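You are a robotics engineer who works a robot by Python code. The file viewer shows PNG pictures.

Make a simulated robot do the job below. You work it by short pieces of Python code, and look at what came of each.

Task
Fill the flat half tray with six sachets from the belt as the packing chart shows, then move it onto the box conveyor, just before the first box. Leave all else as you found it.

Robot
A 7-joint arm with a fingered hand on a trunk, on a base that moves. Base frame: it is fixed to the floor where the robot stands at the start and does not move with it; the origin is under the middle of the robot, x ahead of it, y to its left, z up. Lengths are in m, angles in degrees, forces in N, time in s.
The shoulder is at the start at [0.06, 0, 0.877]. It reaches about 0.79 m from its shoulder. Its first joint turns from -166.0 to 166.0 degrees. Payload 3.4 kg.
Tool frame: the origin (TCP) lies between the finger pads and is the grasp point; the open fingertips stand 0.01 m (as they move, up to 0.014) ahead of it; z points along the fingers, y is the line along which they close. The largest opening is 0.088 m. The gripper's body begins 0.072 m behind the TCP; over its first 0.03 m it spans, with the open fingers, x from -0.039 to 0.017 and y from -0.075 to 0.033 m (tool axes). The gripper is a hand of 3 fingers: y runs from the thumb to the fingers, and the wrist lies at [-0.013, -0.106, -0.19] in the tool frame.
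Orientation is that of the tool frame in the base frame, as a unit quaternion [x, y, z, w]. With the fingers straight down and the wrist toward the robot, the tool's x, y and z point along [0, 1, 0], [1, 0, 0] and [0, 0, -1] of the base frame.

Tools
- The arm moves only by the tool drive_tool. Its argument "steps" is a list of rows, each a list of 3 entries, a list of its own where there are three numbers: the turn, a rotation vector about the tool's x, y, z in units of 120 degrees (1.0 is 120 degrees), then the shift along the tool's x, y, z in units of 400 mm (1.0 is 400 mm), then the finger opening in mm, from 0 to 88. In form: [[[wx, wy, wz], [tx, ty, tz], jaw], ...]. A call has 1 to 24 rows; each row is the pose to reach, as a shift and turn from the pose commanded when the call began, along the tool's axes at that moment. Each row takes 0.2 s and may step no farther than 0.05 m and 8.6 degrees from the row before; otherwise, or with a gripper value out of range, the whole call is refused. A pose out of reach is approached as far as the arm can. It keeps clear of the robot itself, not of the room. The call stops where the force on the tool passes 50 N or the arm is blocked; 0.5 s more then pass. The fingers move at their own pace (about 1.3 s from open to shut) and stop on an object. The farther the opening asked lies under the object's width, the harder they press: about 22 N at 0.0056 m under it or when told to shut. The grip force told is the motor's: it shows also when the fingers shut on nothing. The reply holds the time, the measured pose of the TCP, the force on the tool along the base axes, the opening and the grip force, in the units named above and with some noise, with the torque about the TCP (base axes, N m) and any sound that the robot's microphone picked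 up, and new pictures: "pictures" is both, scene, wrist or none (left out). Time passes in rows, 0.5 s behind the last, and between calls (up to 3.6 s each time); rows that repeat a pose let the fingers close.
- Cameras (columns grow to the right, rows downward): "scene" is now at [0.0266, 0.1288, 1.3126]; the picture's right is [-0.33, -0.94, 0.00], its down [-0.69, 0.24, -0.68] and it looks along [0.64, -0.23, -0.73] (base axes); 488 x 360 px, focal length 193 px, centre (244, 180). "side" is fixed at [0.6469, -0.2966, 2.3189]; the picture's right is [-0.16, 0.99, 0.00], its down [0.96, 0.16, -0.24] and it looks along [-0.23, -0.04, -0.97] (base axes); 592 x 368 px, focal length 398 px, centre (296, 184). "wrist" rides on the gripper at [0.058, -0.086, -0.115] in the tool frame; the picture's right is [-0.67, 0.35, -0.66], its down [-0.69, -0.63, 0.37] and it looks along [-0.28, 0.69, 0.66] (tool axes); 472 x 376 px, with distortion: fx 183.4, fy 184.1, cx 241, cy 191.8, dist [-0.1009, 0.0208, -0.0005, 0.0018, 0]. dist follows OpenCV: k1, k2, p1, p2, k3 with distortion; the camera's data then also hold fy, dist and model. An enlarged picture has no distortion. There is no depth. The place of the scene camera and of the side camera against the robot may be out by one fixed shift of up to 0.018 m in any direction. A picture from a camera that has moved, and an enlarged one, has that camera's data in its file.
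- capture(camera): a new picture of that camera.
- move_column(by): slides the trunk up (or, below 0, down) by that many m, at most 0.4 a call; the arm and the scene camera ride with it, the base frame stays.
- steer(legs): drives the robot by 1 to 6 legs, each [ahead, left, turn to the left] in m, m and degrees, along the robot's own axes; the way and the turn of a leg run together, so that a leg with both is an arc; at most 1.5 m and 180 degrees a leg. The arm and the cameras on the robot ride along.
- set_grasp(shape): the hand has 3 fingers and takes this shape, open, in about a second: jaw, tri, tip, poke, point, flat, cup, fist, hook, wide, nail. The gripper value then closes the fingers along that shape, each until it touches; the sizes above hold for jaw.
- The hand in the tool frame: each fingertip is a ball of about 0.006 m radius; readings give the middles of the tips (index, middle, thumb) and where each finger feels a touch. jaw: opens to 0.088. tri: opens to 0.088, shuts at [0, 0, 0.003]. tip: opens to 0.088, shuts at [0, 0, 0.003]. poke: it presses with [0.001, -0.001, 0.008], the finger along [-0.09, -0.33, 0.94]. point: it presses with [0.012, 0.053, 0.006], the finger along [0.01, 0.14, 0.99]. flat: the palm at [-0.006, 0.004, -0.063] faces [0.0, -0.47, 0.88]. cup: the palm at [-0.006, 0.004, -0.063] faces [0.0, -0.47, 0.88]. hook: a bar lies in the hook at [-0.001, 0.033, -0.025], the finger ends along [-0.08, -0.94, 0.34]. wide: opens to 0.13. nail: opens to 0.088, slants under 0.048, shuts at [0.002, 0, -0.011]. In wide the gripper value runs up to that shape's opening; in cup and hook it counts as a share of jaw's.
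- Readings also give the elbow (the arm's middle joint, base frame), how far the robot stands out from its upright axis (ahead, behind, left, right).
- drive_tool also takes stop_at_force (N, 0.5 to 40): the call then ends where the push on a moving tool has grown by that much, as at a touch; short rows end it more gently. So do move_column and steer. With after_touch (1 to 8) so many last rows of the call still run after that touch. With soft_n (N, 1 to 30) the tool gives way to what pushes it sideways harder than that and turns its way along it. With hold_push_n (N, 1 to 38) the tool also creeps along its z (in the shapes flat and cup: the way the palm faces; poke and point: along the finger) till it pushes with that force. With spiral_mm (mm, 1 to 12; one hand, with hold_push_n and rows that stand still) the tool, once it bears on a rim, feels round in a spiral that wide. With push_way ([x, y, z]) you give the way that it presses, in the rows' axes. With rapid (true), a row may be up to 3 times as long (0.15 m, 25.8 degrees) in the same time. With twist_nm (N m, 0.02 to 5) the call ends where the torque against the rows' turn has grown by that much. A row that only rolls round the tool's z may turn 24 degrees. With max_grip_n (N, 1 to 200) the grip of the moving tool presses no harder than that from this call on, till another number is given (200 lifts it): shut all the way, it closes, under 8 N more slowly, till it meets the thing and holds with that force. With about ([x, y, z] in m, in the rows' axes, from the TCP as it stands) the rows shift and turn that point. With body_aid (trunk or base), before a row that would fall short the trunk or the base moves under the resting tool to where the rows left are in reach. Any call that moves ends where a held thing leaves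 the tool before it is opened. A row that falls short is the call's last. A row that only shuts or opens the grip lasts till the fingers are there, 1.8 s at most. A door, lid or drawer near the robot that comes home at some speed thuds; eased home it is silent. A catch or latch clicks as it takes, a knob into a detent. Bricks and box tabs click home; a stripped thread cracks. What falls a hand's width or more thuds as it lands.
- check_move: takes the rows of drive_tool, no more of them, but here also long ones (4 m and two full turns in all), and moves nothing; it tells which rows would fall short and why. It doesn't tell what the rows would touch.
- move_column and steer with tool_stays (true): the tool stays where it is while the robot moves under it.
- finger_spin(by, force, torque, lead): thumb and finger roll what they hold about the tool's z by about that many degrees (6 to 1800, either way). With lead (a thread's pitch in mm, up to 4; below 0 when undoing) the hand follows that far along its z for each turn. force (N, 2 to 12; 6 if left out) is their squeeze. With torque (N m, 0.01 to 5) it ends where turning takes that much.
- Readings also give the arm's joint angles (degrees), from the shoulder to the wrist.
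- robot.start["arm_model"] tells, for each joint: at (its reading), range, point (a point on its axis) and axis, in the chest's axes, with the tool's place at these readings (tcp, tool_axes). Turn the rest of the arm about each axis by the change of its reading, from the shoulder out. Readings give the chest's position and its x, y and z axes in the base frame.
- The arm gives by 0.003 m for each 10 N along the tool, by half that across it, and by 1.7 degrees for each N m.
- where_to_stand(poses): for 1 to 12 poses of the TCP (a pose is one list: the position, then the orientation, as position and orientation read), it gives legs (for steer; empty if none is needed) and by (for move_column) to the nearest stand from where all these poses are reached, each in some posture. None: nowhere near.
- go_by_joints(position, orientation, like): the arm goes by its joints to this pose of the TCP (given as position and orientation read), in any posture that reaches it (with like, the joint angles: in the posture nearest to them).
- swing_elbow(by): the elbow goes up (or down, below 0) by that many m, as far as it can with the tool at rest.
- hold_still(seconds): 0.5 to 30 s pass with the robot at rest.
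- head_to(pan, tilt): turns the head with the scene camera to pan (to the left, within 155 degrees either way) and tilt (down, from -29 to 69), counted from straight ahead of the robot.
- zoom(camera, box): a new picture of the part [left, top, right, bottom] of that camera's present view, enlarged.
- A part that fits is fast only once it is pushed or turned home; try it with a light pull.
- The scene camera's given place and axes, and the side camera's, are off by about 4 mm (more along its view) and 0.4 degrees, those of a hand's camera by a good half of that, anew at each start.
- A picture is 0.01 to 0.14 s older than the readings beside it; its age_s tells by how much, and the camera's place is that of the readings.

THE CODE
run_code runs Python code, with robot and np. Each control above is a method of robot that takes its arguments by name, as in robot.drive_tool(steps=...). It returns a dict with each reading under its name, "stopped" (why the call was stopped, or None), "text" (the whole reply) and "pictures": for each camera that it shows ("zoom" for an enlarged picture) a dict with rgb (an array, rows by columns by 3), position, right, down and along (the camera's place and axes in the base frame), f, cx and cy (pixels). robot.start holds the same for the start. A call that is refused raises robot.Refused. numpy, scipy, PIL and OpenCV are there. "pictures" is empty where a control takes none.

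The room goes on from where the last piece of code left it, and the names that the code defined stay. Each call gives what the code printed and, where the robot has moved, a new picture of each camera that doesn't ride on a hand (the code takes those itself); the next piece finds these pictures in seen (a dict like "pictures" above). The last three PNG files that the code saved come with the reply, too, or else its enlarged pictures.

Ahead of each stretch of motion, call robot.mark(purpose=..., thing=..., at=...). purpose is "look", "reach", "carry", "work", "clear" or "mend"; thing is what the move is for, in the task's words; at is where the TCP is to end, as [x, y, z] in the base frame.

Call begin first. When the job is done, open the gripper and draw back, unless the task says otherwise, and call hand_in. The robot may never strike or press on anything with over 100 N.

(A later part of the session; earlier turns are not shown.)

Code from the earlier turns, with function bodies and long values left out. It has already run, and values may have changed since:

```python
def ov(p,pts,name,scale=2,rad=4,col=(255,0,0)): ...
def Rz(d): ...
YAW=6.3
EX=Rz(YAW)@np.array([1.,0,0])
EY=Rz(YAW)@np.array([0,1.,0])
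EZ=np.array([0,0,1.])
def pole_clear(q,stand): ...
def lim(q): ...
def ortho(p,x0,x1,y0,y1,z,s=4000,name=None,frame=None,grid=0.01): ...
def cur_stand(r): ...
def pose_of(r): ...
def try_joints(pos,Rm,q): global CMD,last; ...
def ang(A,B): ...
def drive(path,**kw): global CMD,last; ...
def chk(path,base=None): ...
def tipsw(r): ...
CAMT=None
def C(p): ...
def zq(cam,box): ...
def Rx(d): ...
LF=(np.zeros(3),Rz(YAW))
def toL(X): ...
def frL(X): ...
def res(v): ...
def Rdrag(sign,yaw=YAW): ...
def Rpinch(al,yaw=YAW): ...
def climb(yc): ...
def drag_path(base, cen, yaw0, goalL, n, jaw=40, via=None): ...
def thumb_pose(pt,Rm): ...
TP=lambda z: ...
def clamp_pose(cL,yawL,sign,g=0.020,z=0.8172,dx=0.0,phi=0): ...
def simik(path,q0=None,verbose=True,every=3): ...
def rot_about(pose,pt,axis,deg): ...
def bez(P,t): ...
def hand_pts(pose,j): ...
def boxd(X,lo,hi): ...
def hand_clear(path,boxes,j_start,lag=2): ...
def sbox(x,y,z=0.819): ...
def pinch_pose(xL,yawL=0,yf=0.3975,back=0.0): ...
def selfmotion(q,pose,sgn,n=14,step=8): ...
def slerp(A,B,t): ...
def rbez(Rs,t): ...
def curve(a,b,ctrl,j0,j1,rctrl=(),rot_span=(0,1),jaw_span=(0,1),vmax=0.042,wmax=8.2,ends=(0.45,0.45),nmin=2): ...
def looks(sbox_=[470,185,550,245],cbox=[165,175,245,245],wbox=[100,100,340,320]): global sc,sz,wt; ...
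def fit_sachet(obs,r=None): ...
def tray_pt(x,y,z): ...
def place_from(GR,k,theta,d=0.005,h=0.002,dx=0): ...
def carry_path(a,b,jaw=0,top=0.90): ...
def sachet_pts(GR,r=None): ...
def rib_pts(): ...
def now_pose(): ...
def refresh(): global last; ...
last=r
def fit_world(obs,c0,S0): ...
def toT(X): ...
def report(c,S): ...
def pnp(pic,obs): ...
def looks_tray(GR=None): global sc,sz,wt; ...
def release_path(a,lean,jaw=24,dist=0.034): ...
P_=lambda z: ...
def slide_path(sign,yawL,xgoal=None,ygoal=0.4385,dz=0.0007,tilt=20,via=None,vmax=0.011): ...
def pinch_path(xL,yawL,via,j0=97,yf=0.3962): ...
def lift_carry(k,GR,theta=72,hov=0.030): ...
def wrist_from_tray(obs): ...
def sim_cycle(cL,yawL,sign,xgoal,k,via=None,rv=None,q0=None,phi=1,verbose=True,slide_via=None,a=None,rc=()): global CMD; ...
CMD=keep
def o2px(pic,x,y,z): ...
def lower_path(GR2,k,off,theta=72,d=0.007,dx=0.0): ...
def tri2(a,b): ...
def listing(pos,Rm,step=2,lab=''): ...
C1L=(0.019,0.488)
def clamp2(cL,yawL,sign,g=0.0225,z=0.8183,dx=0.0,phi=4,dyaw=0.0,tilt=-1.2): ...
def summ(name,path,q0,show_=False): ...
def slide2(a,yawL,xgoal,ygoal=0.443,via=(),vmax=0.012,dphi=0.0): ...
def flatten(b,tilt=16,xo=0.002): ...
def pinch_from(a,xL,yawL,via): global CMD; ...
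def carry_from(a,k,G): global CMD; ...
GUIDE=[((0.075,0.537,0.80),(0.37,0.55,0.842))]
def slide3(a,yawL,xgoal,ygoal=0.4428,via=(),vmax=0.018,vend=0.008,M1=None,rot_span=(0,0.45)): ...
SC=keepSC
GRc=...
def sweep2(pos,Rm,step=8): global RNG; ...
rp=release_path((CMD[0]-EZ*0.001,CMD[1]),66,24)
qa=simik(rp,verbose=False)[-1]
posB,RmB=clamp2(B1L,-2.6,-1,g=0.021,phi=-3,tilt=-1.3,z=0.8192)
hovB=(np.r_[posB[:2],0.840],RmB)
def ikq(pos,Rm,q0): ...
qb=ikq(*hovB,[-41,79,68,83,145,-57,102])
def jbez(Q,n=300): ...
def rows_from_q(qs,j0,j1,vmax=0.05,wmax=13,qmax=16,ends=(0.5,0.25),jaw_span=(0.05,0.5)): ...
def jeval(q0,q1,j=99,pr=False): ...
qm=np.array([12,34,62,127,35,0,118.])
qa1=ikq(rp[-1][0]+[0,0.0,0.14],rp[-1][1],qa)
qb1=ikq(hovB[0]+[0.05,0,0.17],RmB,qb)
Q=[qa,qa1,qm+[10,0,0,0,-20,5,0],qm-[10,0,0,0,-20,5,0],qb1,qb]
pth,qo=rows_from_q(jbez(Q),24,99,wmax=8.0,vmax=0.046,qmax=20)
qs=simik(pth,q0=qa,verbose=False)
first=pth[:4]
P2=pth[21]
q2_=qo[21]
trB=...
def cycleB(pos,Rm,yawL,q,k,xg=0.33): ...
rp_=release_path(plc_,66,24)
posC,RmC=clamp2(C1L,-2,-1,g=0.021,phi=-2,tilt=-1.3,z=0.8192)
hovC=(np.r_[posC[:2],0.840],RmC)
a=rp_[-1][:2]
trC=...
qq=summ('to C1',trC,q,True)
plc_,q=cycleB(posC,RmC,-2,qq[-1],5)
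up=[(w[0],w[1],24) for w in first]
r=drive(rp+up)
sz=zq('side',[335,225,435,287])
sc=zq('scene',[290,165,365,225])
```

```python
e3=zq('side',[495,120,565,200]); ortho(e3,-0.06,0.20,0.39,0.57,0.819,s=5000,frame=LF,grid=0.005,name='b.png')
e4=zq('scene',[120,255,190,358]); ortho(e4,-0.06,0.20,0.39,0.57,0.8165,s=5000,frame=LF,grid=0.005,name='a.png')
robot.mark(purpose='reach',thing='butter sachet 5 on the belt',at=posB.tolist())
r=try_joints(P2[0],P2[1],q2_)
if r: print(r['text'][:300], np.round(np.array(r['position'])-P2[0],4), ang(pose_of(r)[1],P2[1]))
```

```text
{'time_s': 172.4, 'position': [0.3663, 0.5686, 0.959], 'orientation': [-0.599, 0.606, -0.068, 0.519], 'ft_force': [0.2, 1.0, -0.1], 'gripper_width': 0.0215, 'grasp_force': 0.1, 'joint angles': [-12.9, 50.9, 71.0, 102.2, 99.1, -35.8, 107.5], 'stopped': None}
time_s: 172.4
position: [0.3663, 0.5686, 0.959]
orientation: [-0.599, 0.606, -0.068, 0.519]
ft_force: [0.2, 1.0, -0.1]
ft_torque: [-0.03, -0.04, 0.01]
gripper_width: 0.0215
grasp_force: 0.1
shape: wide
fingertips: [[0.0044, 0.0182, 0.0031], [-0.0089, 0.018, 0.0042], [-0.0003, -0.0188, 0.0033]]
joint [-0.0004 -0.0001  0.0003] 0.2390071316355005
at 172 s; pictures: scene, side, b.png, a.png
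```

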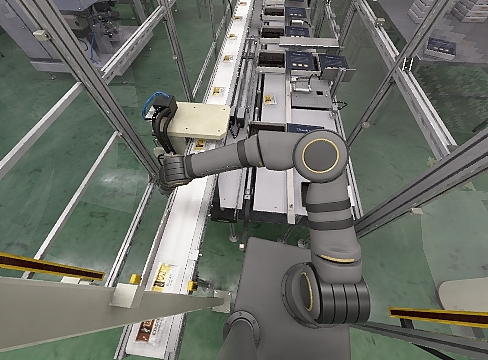

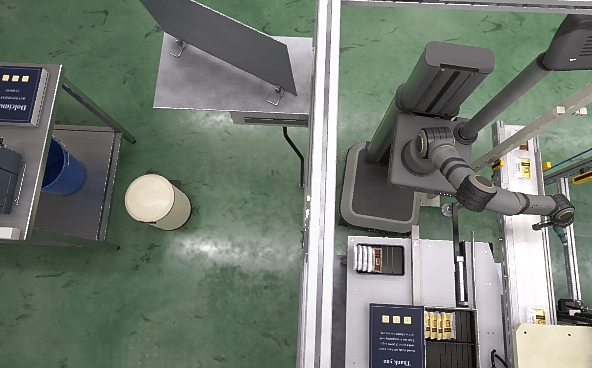

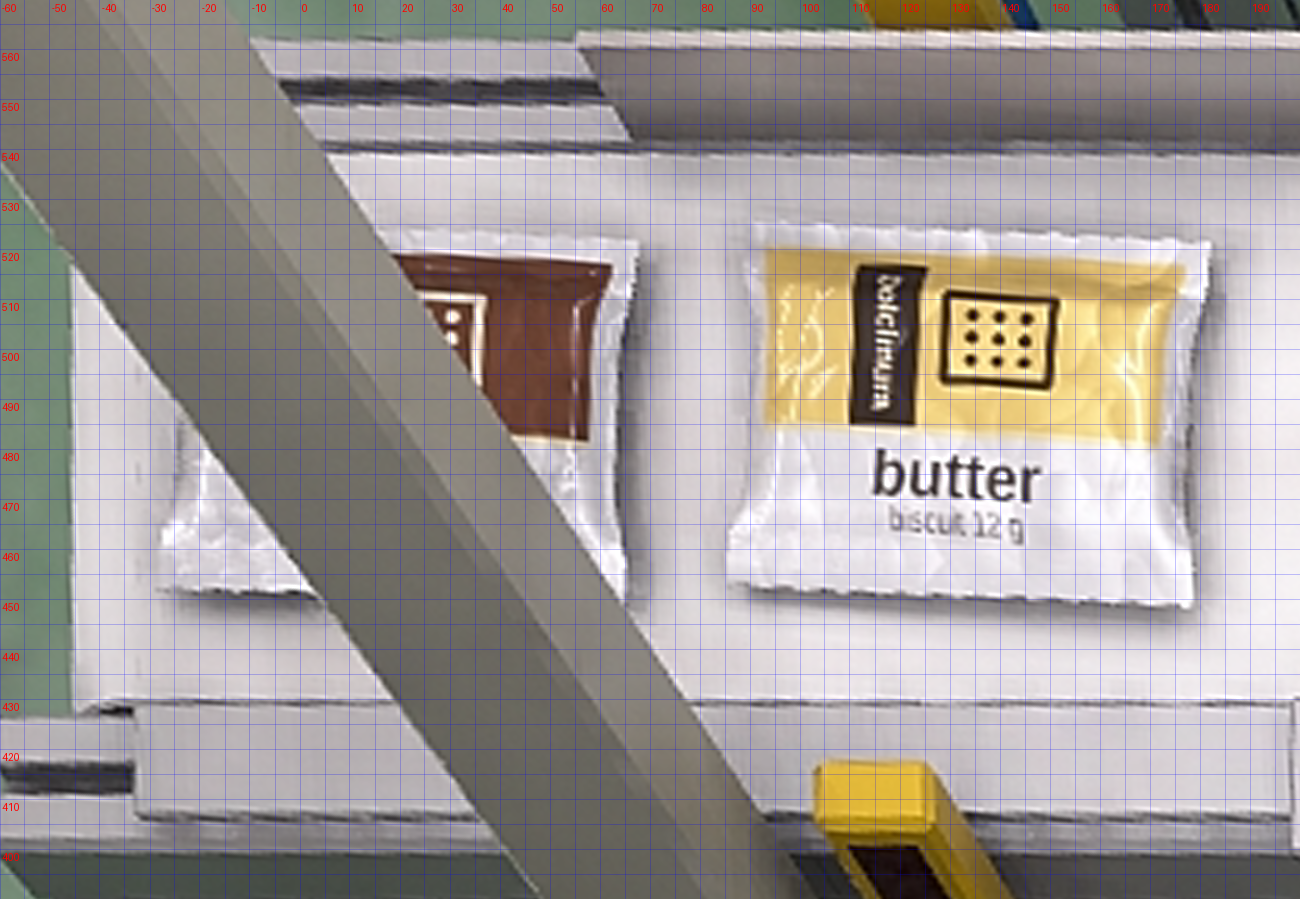

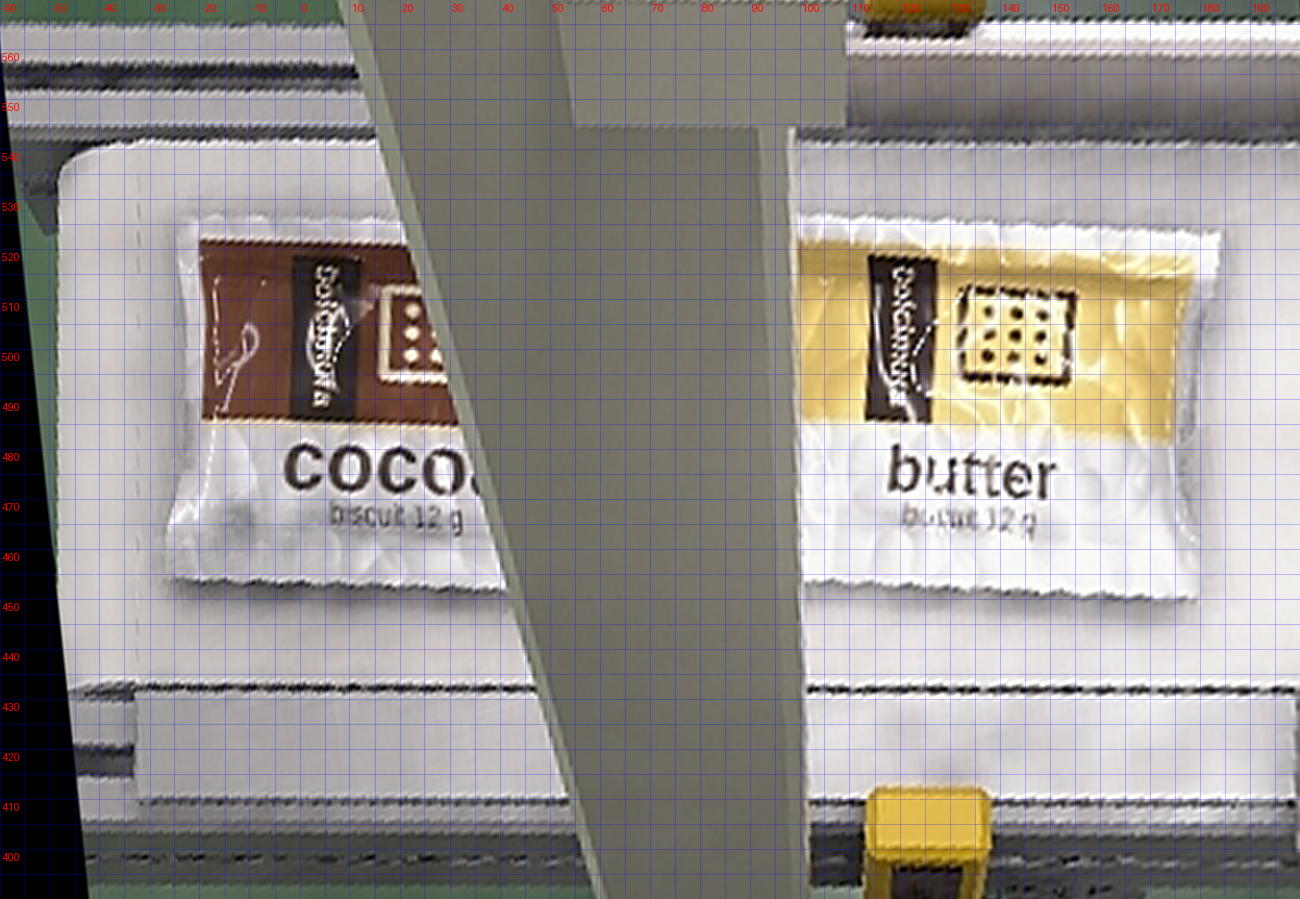

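```python
B1L=(0.1336,0.4871); C1L=(0.0198,0.4871)
posB,RmB=clamp2(B1L,-2.55,-1,g=0.021,phi=-3,tilt=-1.3,z=0.8192,dx=0.0005); hovB=(np.r_[posB[:2],0.840],RmB)
trB=curve(CMD,hovB,[frL([0.30,0.53,0.925]),hovB[0]+[0.01,0,0.075]],24,99,jaw_span=(0,0.6),vmax=0.044,wmax=8,rot_span=(0,0.85),ends=(0.5,0.25))
summ('to B1',trB,np.array(last['joint angles'])); print(chk(trB))
r=drive(trB)
print('off L',((toL(np.array(r['position']))-toL(CMD[0]))*1000).round(1),'pole',pole_clear(r['joint angles'],cur_stand(r)))
print('tips L',[ (toL(t)*1000).round(1) for t in tipsw(r)])
sz=zq('side',[495,130,565,200]); ov(C(sz),tipsw(r),'b.png')
wt=zq('wrist',[100,110,340,340]); ov(wt,list(tipsw(r))+[np.r_[t[:2],0.816] for t in tipsw(r)],'c.png')
sc=zq('scene',[120,240,210,330]); ov(C(sc),tipsw(r),'a.png')
```

```text
to B1 11 end [-37.  82.  75.  87. 137. -60. 102.] lim 26 err 0.0000 pole 0.079 self 0.123 dq 6
every row is in reach
fingertips at the last pose, as now bent (base frame): [[0.061, 0.514, 0.837], [0.06, 0.528, 0.837], [0.097, 0.521, 0.837]]
{'time_s': 175.0, 'position': [0.0785, 0.5196, 0.8404], 'orientation': [0.729, -0.684, -0.028, -0.01], 'ft_force': [-0.4, -1.0, 0.2], 'gripper_width': 0.0956, 'grasp_force': 0.0, 'joint angles': [-35.9, 81.7, 76.0, 87.7, 136.8, -59.9, 102.3], 'stopped': None}
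off L [ 0.  -0.2  0.4] pole 0.07715301247607664
tips L [array([ 82. , 505.5, 840. ]), array([ 79.4, 519.5, 841.5]), array([191.1, 505.4, 840.5])]
at 175 s; pictures: scene, side, b.png, c.png, a.png
```

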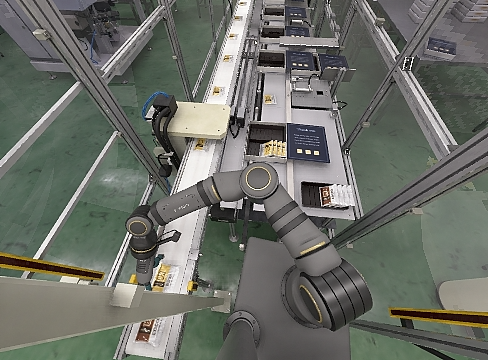

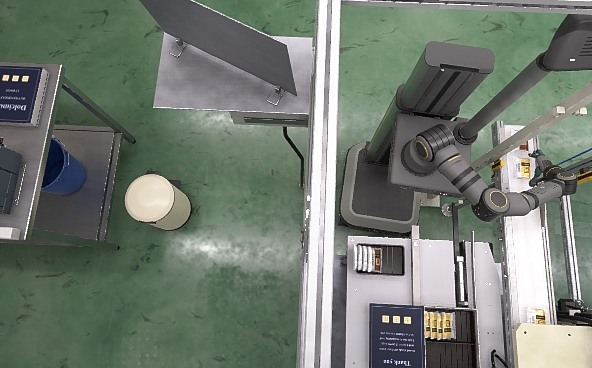

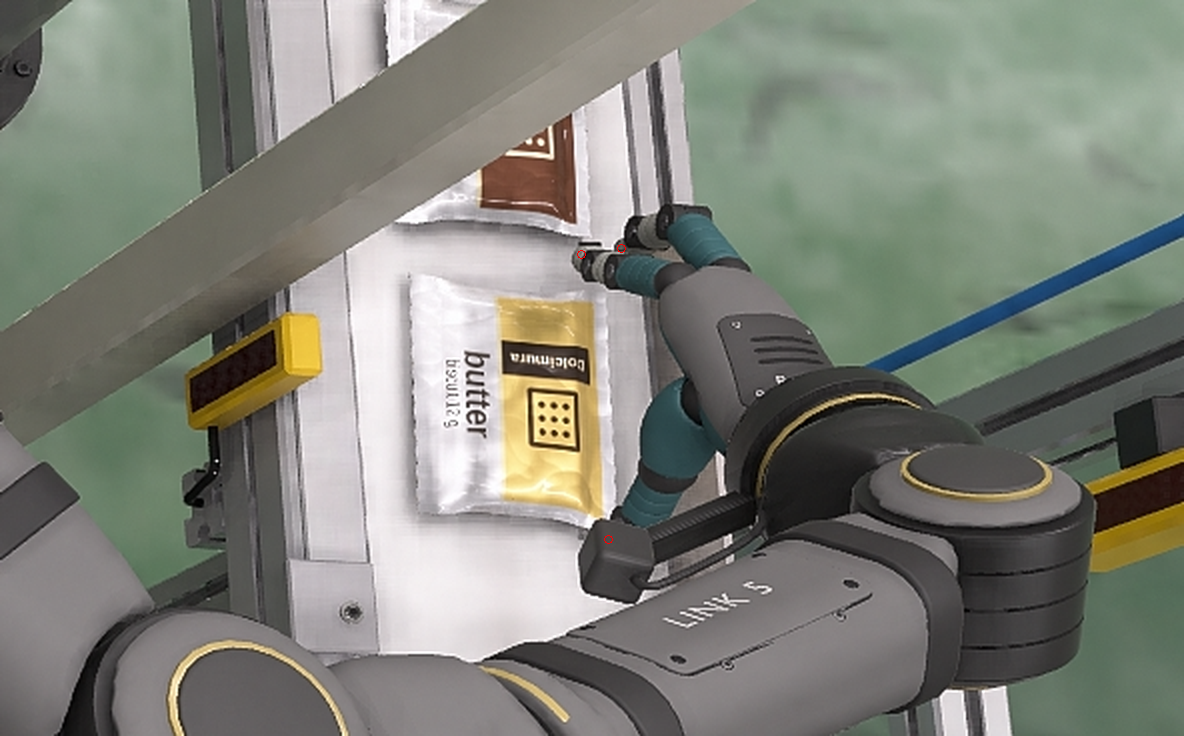

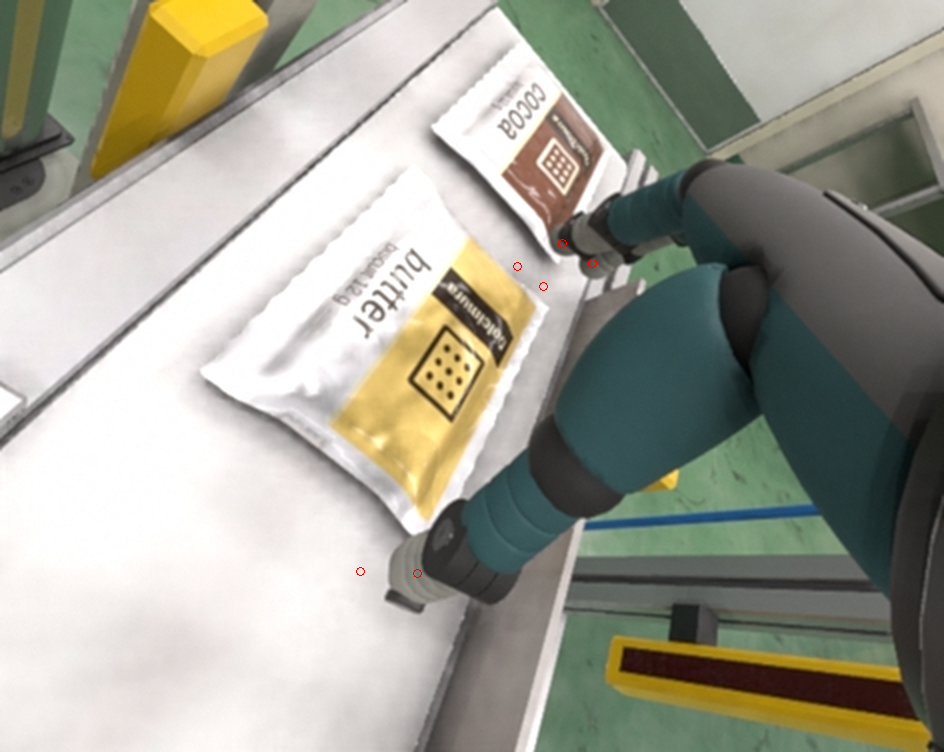

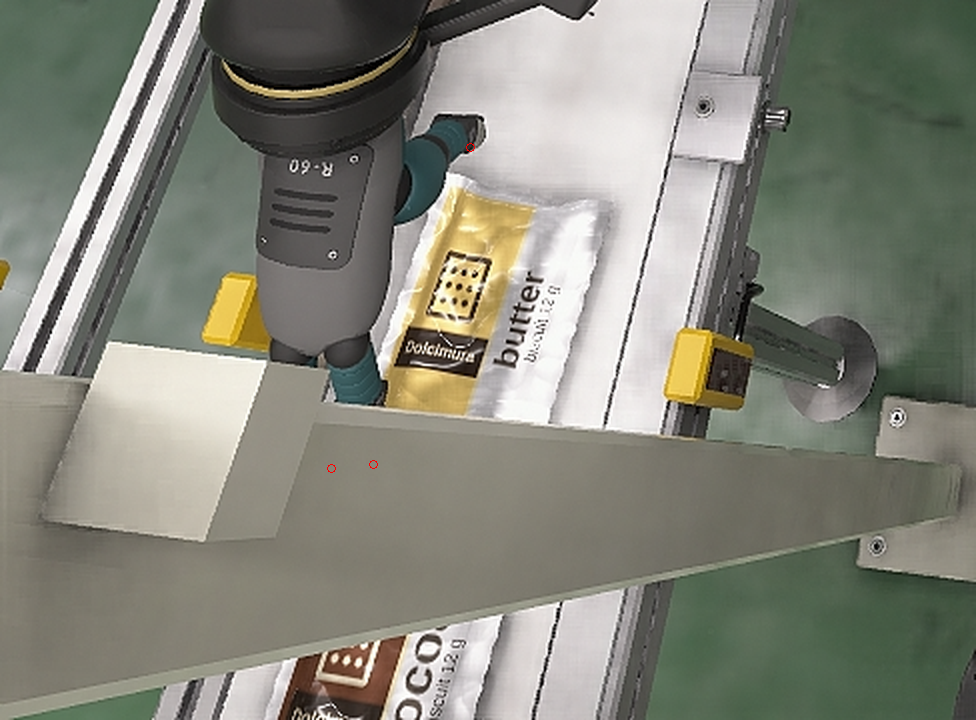

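```python
def cornersL(cL,yaw,z=0.8162):
    F=Rz(YAW+yaw); c=frL([cL[0]+0.0007*0,cL[1],z]); return {k:c+F@np.array(v) for k,v in SC.items()}
# true corners: side ortho (z .819) corrected for parallax to z=.8162
cb=cornersL((0.1327,0.4886),-2.55); cc=cornersL((0.0187,0.4886),-1.7)
obs=[(cb['w+'],201,373),(cb['w-'],413,167),(cb['c-'],549,307),(cb['c+'],418,537),(cc['w+'],431,128),(cc['w-'],520,40),(cc['c+'],555,262)]
v=pnp(wt,obs); print('in L',(Rz(YAW).T@v[:3]*1000).round(1))
ov(wt,list(cb.values())+list(cc.values()),'c.png')
```

```text
shift mm [3.1 2.1 6. ] rot [-0.36 -0.49 -0.41] [-0.3 -2.  -1.4 -0.8 -2.8 -0.3  4.   1.8 -0.5  0.5  0.2  0.6 -0.3  1.1]
in L [3.3 1.7 6. ]
at 175 s; pictures: c.png
```

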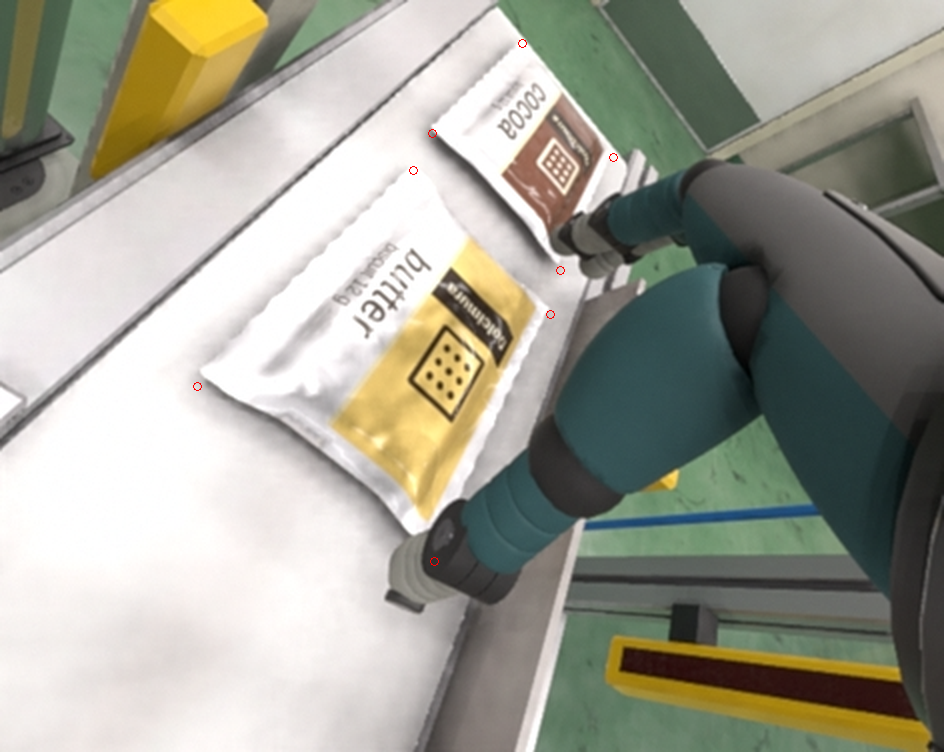

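```python
obs=[(cb['w+'],201,373),(cb['w-'],412,167),(cb['c-'],549,307),(cc['w+'],431,128),(cc['w-'],521,40),(cc['c+'],556,263)]
v=pnp(wt,obs); print('in L',(Rz(YAW).T@v[:3]*1000).round(1))
p0_,M0_=pose_of(last)
for i in range(3):
    pn,Mn=now_pose(); print('cam-derived minus reading',(Rz(YAW).T@(pn-p0_)*1000).round(1),round(ang(Mn,M0_),2))
z1_=zq('side',[520,145,560,185]); ov(C(z1_),list(tipsw(last))+[p0_+M0_@CAMT[0]],'b.png')
z2_=zq('scene',[140,225,190,275]); ov(C(z2_),list(tipsw(last))+[p0_+M0_@CAMT[0]],'a.png')
```

```text
shift mm [2.9 1.6 1.9] rot [-0.07 -0.03  0.06] [ 0.1  0.1 -0.  -1.1 -0.8  0.1  0.1  0.2 -0.3  0.2  0.8  0.8]
in L [3.1 1.3 1.9]
cam-derived minus reading [ 1.8 -1.5  0.7] 0.2
cam-derived minus reading [ 1.8 -1.5  0.7] 0.2
cam-derived minus reading [ 1.8 -1.5  0.7] 0.2
at 175 s; pictures: b.png, a.png
```

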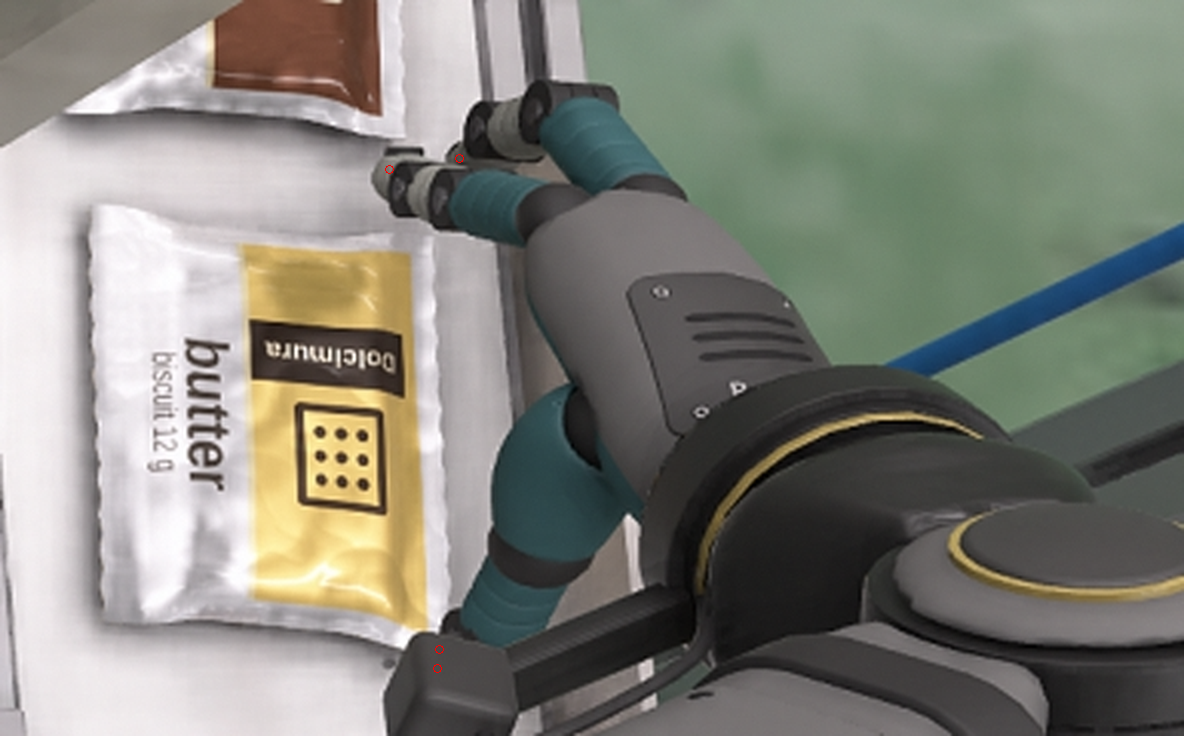

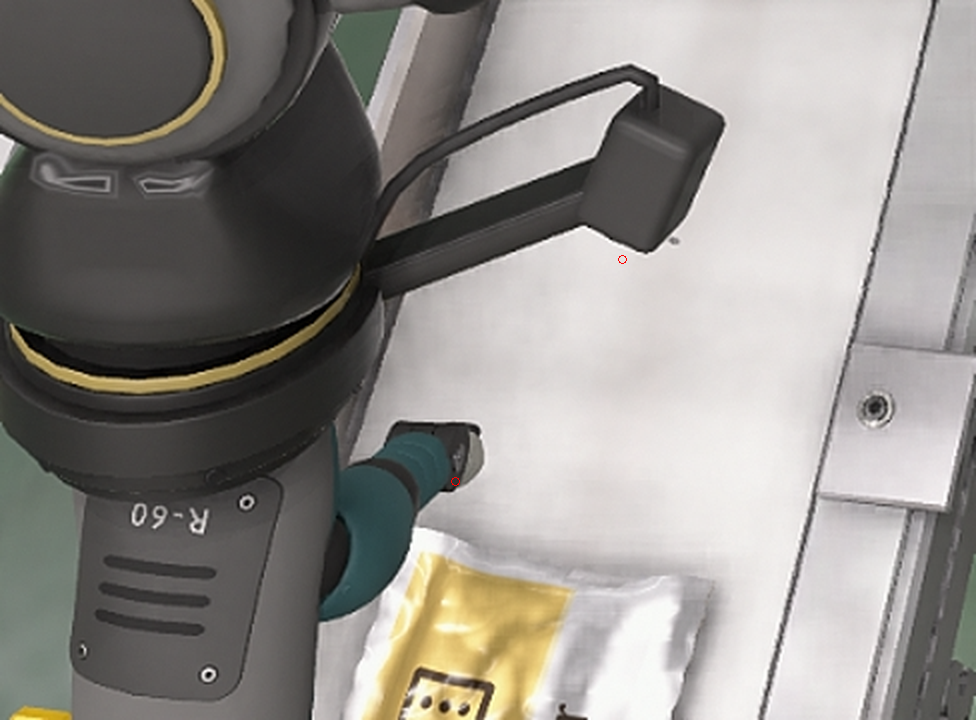

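```python
Rm=CMD[1]; xy0=CMD[0][:2].copy(); xy=xy0+(-EX*0.0035-EY*0.001)[:2]
desc=[(np.r_[xy0+(xy-xy0)*f,z],Rm,102) for f,z in ((0.5,0.836),(1,0.829),(1,0.8225),(1,0.8185),(1,0.8168))]
r=drive(desc)
print('tips L',[ (toL(t)*1000).round(1) for t in tipsw(r)]); print(r['text'][:420])
def angles(r):
    p,M=pose_of(r); out=[]
    import re
    m=re.search(r'touch: (.*)',r['text'])
    if not m: return None
    T_=eval(m.group(1).replace(' -,',' None,').replace('[-,','[None,').replace(' -]',' None]'))
    for t,c_ in zip(r['fingertips'],T_):
        if c_ is None: out.append(None); continue
        d=M@(np.array(c_)-t); out.append((round(float(np.degrees(np.arctan2(-d[2],np.hypot(d[0],d[1]))))),round(float((p+M@c_)[2]),4)))
    return out
if abs(r['ft_force'][2])<2.5 and 'touch' not in r['text']:
    r=drive([(np.r_[xy,0.8169],Rm,82)]*3,max_grip_n=3)
    print(r['text'][:560]); print('tips L',[ (toL(t)*1000).round(1) for t in tipsw(r)],angles(r))
sz=zq('side',[505,140,555,190]); ortho(sz,0.05,0.21,0.42,0.55,0.819,s=6000,frame=LF,grid=0.005,name='b.png')
wt=zq('wrist',[100,110,340,340]); ov(wt,list(tipsw(r)),'c.png')
```

```text
{'time_s': 176.4, 'position': [0.0761, 0.5182, 0.816], 'orientation': [0.729, -0.684, -0.028, -0.01], 'ft_force': [0.2, -0.5, -0.1], 'gripper_width': 0.0986, 'grasp_force': 0.0, 'joint angles': [-36.6, 84.0, 73.8, 87.6, 135.4, -57.5, 101.3], 'stopped': None}
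tips L [array([ 76.6, 503.9, 819. ]), array([ 75.6, 518.2, 817.4]), array([190. , 503.9, 817.5])]
time_s: 176.4
position: [0.0761, 0.5182, 0.816]
orientation: [0.729, -0.684, -0.028, -0.01]
ft_force: [0.2, -0.5, -0.1]
ft_torque: [0.0, 0.0, -0.01]
gripper_width: 0.0986
grasp_force: 0.0
shape: wide
fingertips: [[0.0053, 0.0558, -0.002], [-0.0089, 0.0574, 0.0004], [0.0, -0.0575, -0.0029]]
joint angles: [-36.6, 84.0, 73.8, 87.6, 135.4, -57.5, 101.3]
elbow: [0.3171, 0.2549, 1.0843]
joints allow a turn about the tool's
{'time_s': 177.8, 'position': [0.076, 0.5179, 0.8174], 'orientation': [0.729, -0.684, -0.028, -0.01], 'ft_force': [0.8, 1.0, 1.5], 'gripper_width': 0.0826, 'grasp_force': 2.6, 'joint angles': [-36.5, 83.8, 73.8, 87.7, 135.4, -57.5, 101.4], 'stopped': None}
time_s: 177.8
position: [0.076, 0.5179, 0.8174]
orientation: [0.729, -0.684, -0.028, -0.01]
ft_force: [0.8, 1.0, 1.5]
mean force: [0.06, -0.3, 0.55]
ft_torque: [0.0, 0.0, 0.01]
gripper_width: 0.0826
grasp_force: 2.6
shape: wide
fingertips: [[0.0051, 0.0492, 0.0023], [-0.0086, 0.0513, 0.0028], [0.0004, -0.0517, 0.0004]]
touch: [[0.0047, 0.044, 0.003], [-0.0075, 0.0511, 0.0073], [-0.0001, -0.0477, 0.0009]]
joint angles: [-36.5, 83.8, 73.8, 87.7, 135.4, -57.5, 101.4]
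elbow: [0.3196, 0.2527, 1.087]
joints allow a turn about the tool's z of: [70.0, -360.0]
tr
tips L [array([ 82.9, 503.7, 816. ]), array([ 81.5, 517.5, 816.3]), array([184. , 503.7, 815.8])] [(9, 0.8152), (79, 0.8117), (5, 0.8154)]
at 178 s; pictures: scene, side, b.png, c.png
```

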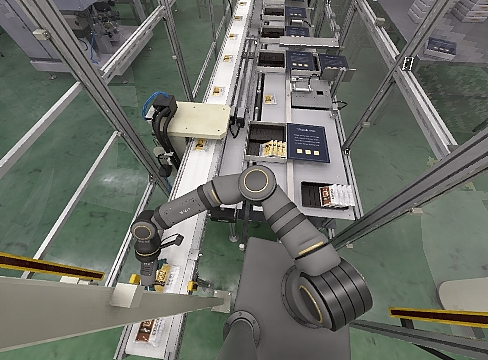

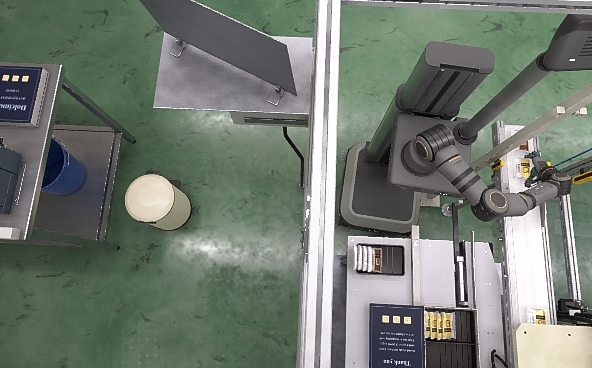

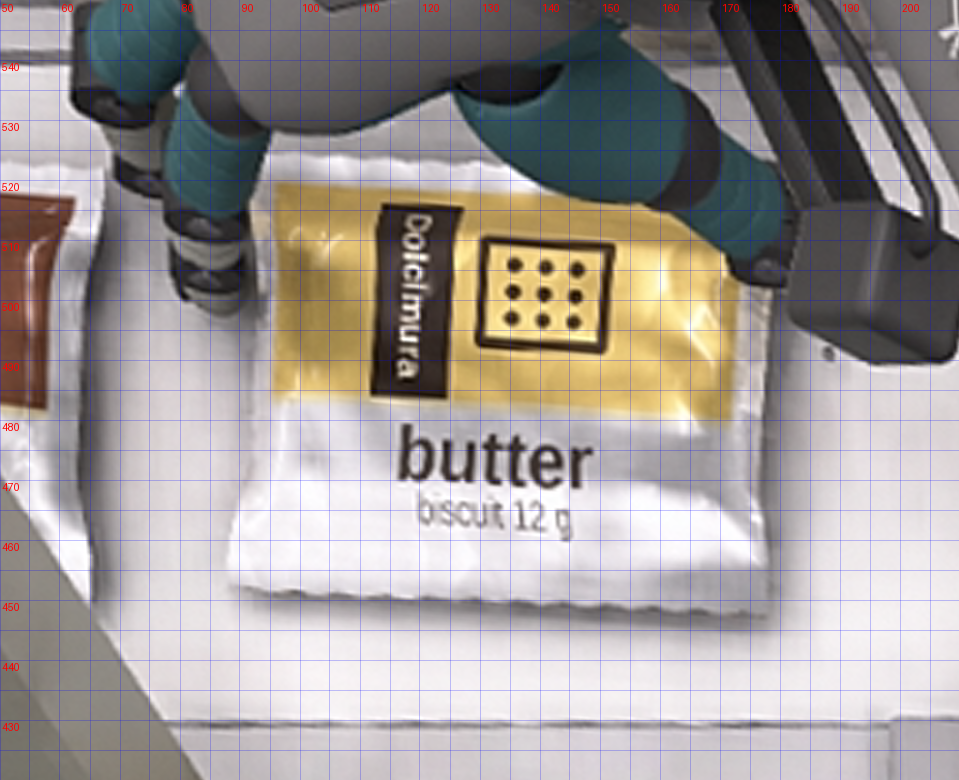

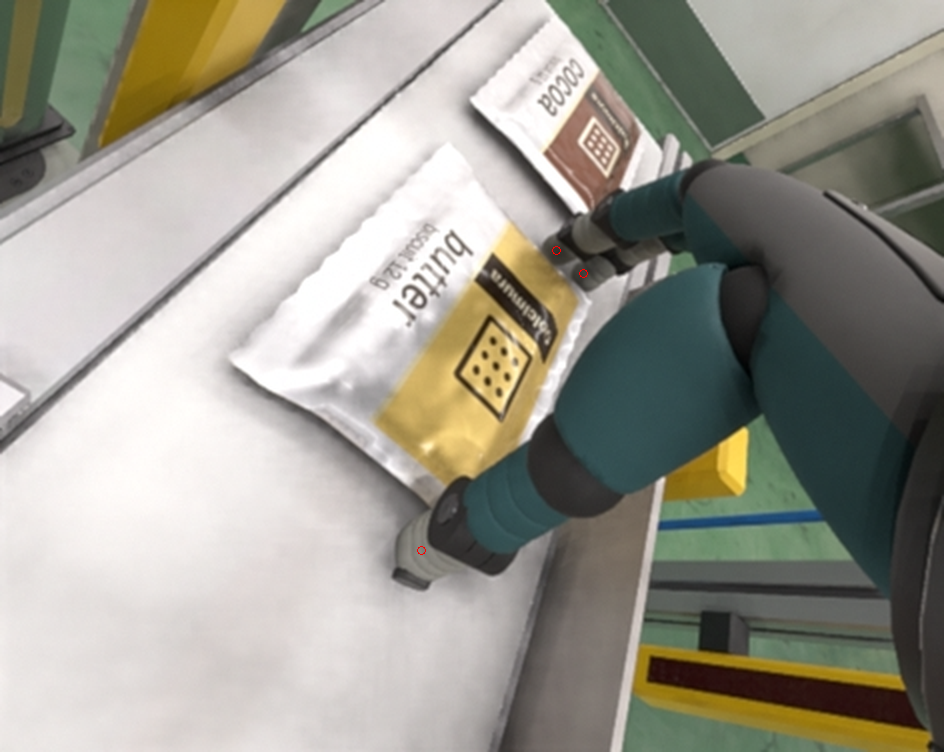

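```python
def along(a,yawL,xg,yg=0.500,vmax=0.02,dz=0.0008):
    p0,M0=a[:2]; M1=Rz(-yawL)@M0; y0=toL(p0)[1]
    Pp=[p0,frL([xg-0.05,y0,p0[2]]),frL([xg-0.005,y0,p0[2]]),frL([xg,yg,p0[2]])]
    ts=np.linspace(0,1,400); ps=np.array([bez(Pp,t) for t in ts]); s_=np.r_[0,np.cumsum(np.linalg.norm(np.diff(ps,axis=0),axis=1))]; Lg=s_[-1]
    v=np.minimum.reduce([np.full_like(s_,vmax),0.003+0.55*s_,0.004+0.55*(Lg-s_)])
    tt=np.r_[0,np.cumsum(np.diff(s_)/v[1:])]; n=int(np.ceil(tt[-1])); out=[]
    for k in range(1,n+1):
        sk=np.interp(k/n*tt[-1],tt,s_); p=bez(Pp,np.interp(sk,s_,ts))
        out.append((p+EZ*dz*min(1,k/2),slerp(M0,M1,min(1,sk/Lg*2)),82))
    return out
al=along(CMD,-2.6,0.328)
summ('along',al,np.array(last['joint angles']))
robot.mark(purpose='work',thing='butter sachet 5: slide it over the belt edge',at=frL([0.328,0.4403,0.820]).tolist())
r=drive(al,max_grip_n=3)
print(r['text'][:560]); print('tips L',[ (toL(t)*1000).round(1) for t in tipsw(r)],angles(r))
print('off L',((toL(np.array(r['position']))-toL(CMD[0]))*1000).round(1))
sz=zq('side',[490,185,560,245]); ortho(sz,0.25,0.42,0.40,0.55,0.819,s=6000,frame=LF,grid=0.005,name='b.png')
wt=zq('wrist',[100,110,340,340]); ov(wt,list(tipsw(r)),'c.png')
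```

```text
along 14 end [-34.  89.  75.  54. 138. -85.  73.] lim 26 err 0.0000 pole 0.078 self 0.100 dq 4
{'time_s': 181.4, 'position': [0.2696, 0.5334, 0.8172], 'orientation': [0.745, -0.666, -0.028, -0.009], 'ft_force': [-1.9, -0.3, 4.1], 'gripper_width': 0.0786, 'grasp_force': 2.3, 'joint angles': [-33.5, 88.8, 74.4, 54.3, 138.8, -84.4, 73.0], 'stopped': None}
time_s: 181.4
position: [0.2696, 0.5334, 0.8172]
orientation: [0.745, -0.666, -0.028, -0.009]
ft_force: [-1.9, -0.3, 4.1]
ft_torque: [0.03, -0.01, 0.06]
gripper_width: 0.0786
grasp_force: 2.3
shape: wide
fingertips: [[0.0046, 0.0459, 0.0032], [-0.0095, 0.0471, 0.0027], [-0.0012, -0.0494, 0.0023]]
touch: [[0.0047, 0.0421, 0.0024], [-0.0068, 0.048, 0.0076], [-0.0011, -0.0456, 0.0028]]
joint angles: [-33.5, 88.8, 74.4, 54.3, 138.8, -84.4, 73.0]
elbow: [0.3277, 0.2467, 1.065]
joints allow a turn about the tool's z of: [100.0, -30.0]
trunk travel left (down, 
tips L [array([280.5, 496.1, 814.9]), array([279.3, 510.1, 816.1]), array([375.8, 502. , 813.8])] [(-10, 0.8156), (62, 0.8111), (6, 0.8134)]
off L [-1.5  0.6 -0.5]
at 181 s; pictures: scene, side, b.png, c.png
```

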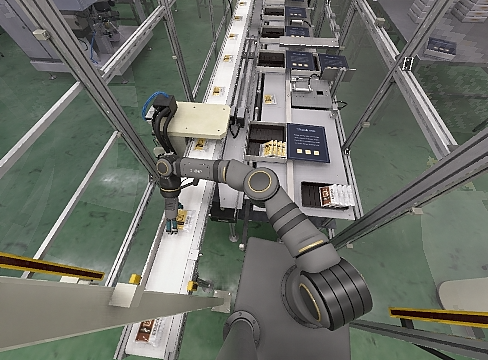

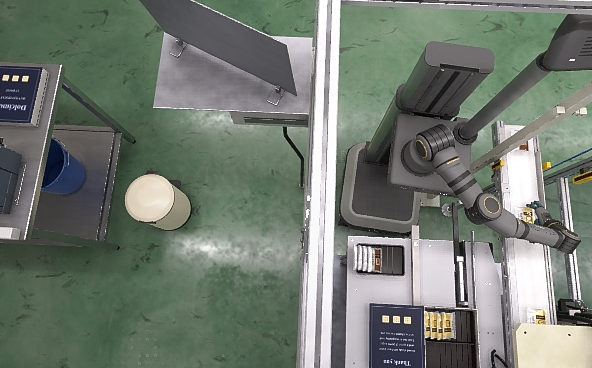

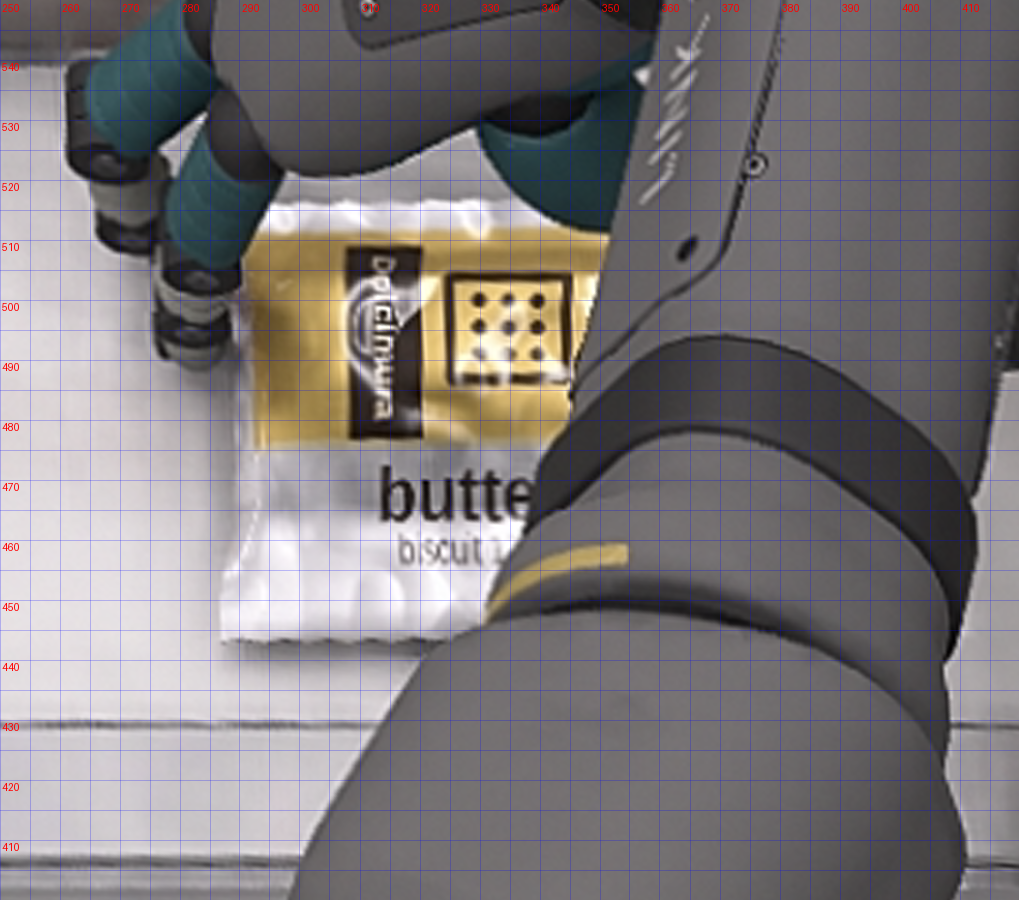

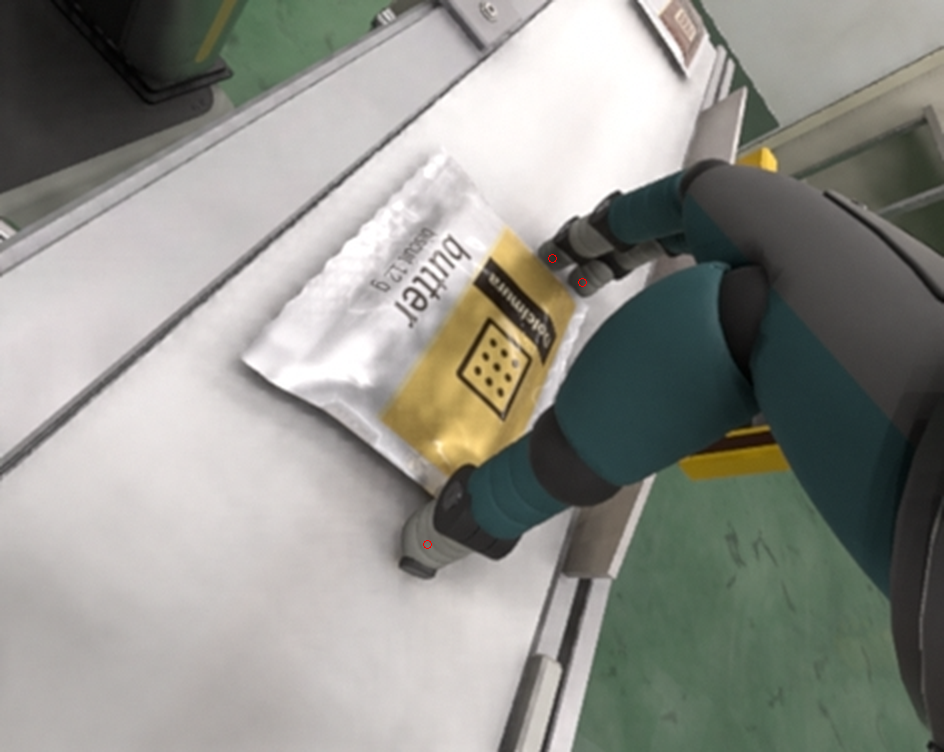

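```python
def pull_rail(a,xg,yg,dz0=0.0018,dz1=0.0040,jaw=82,yawL=0):
    p0,M0=a[:2]; M1=Rz(-yawL)@M0
    path=curve(a,(frL([xg,yg,p0[2]]),M1),[],jaw,jaw,vmax=0.0085,wmax=4,ends=(0.35,0.35),rot_span=(0,0.4)); out=[]
    for i,w in enumerate(path):
        y=toL(w[0])[1]; out.append((w[0]+EZ*(dz0*min(1,(i+1)/2)+(dz1-dz0)*np.clip((yg+0.028-y)/0.024,0,1)),w[1],jaw))
    return out
pl=pull_rail(CMD,0.330,0.4402)
print(np.array([toL(w[0]) for w in pl]).round(4))
r=drive(pl,max_grip_n=3)
print(r['text'][:560]); print('tips L',[ (toL(t)*1000).round(1) for t in tipsw(r)],angles(r))
print('off L',((toL(np.array(r['position']))-toL(CMD[0]))*1000).round(1))
sz=zq('side',[480,185,550,245]); ortho(sz,0.25,0.42,0.36,0.50,0.819,s=6000,frame=LF,grid=0.005,name='b.png')
wt=zq('wrist',[100,110,340,340]); ov(wt,list(tipsw(r)),'c.png')
sc=zq('scene',[155,190,225,250]); ortho(sc,0.25,0.42,0.36,0.50,0.819,s=6000,frame=LF,grid=0.005,name='a.png')
```

```text
[[0.3281 0.4971 0.8186]
 [0.3283 0.491  0.8195]
 [0.3286 0.4826 0.8195]
 [0.3289 0.4743 0.8195]
 [0.3291 0.4659 0.8197]
 [0.3294 0.4576 0.8205]
 [0.3297 0.4492 0.8212]
 [0.3299 0.4431 0.8217]
 [0.33   0.4402 0.8217]]
{'time_s': 183.9, 'position': [0.2797, 0.473, 0.8218], 'orientation': [0.745, -0.667, -0.027, -0.007], 'ft_force': [-0.7, 0.0, 0.3], 'gripper_width': 0.0843, 'grasp_force': 2.9, 'joint angles': [-17.6, 84.9, 73.8, 76.4, 138.3, -79.0, 75.8], 'stopped': None}
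time_s: 183.9
position: [0.2797, 0.473, 0.8218]
orientation: [0.745, -0.667, -0.027, -0.007]
ft_force: [-0.7, 0.0, 0.3]
ft_torque: [-0.01, -0.01, 0.02]
gripper_width: 0.0843
grasp_force: 2.9
shape: wide
fingertips: [[0.0046, 0.0459, 0.0032], [-0.0097, 0.0458, 0.0029], [-0.0008, -0.0492, 0.0022]]
touch: [[0.0052, 0.0427, 0.0034], -, [-0.0001, -0.0444, 0.0026]]
joint angles: [-17.6, 84.9, 73.8, 76.4, 138.3, -79.0, 75.8]
elbow: [0.364, 0.183, 1.0845]
joints allow a turn about the tool's z of: [100.0, -360.0]
trunk travel left (down, up): [-0.543, 0.047]
rob
tips L [array([283.9, 435. , 819.6]), array([284.1, 449.2, 820.6]), array([379. , 440.4, 818.4])] [(5, 0.8192), None, (4, 0.8181)]
off L [-0.1 -0.7  0.1]
at 184 s; pictures: scene, side, b.png, c.png, a.png
```

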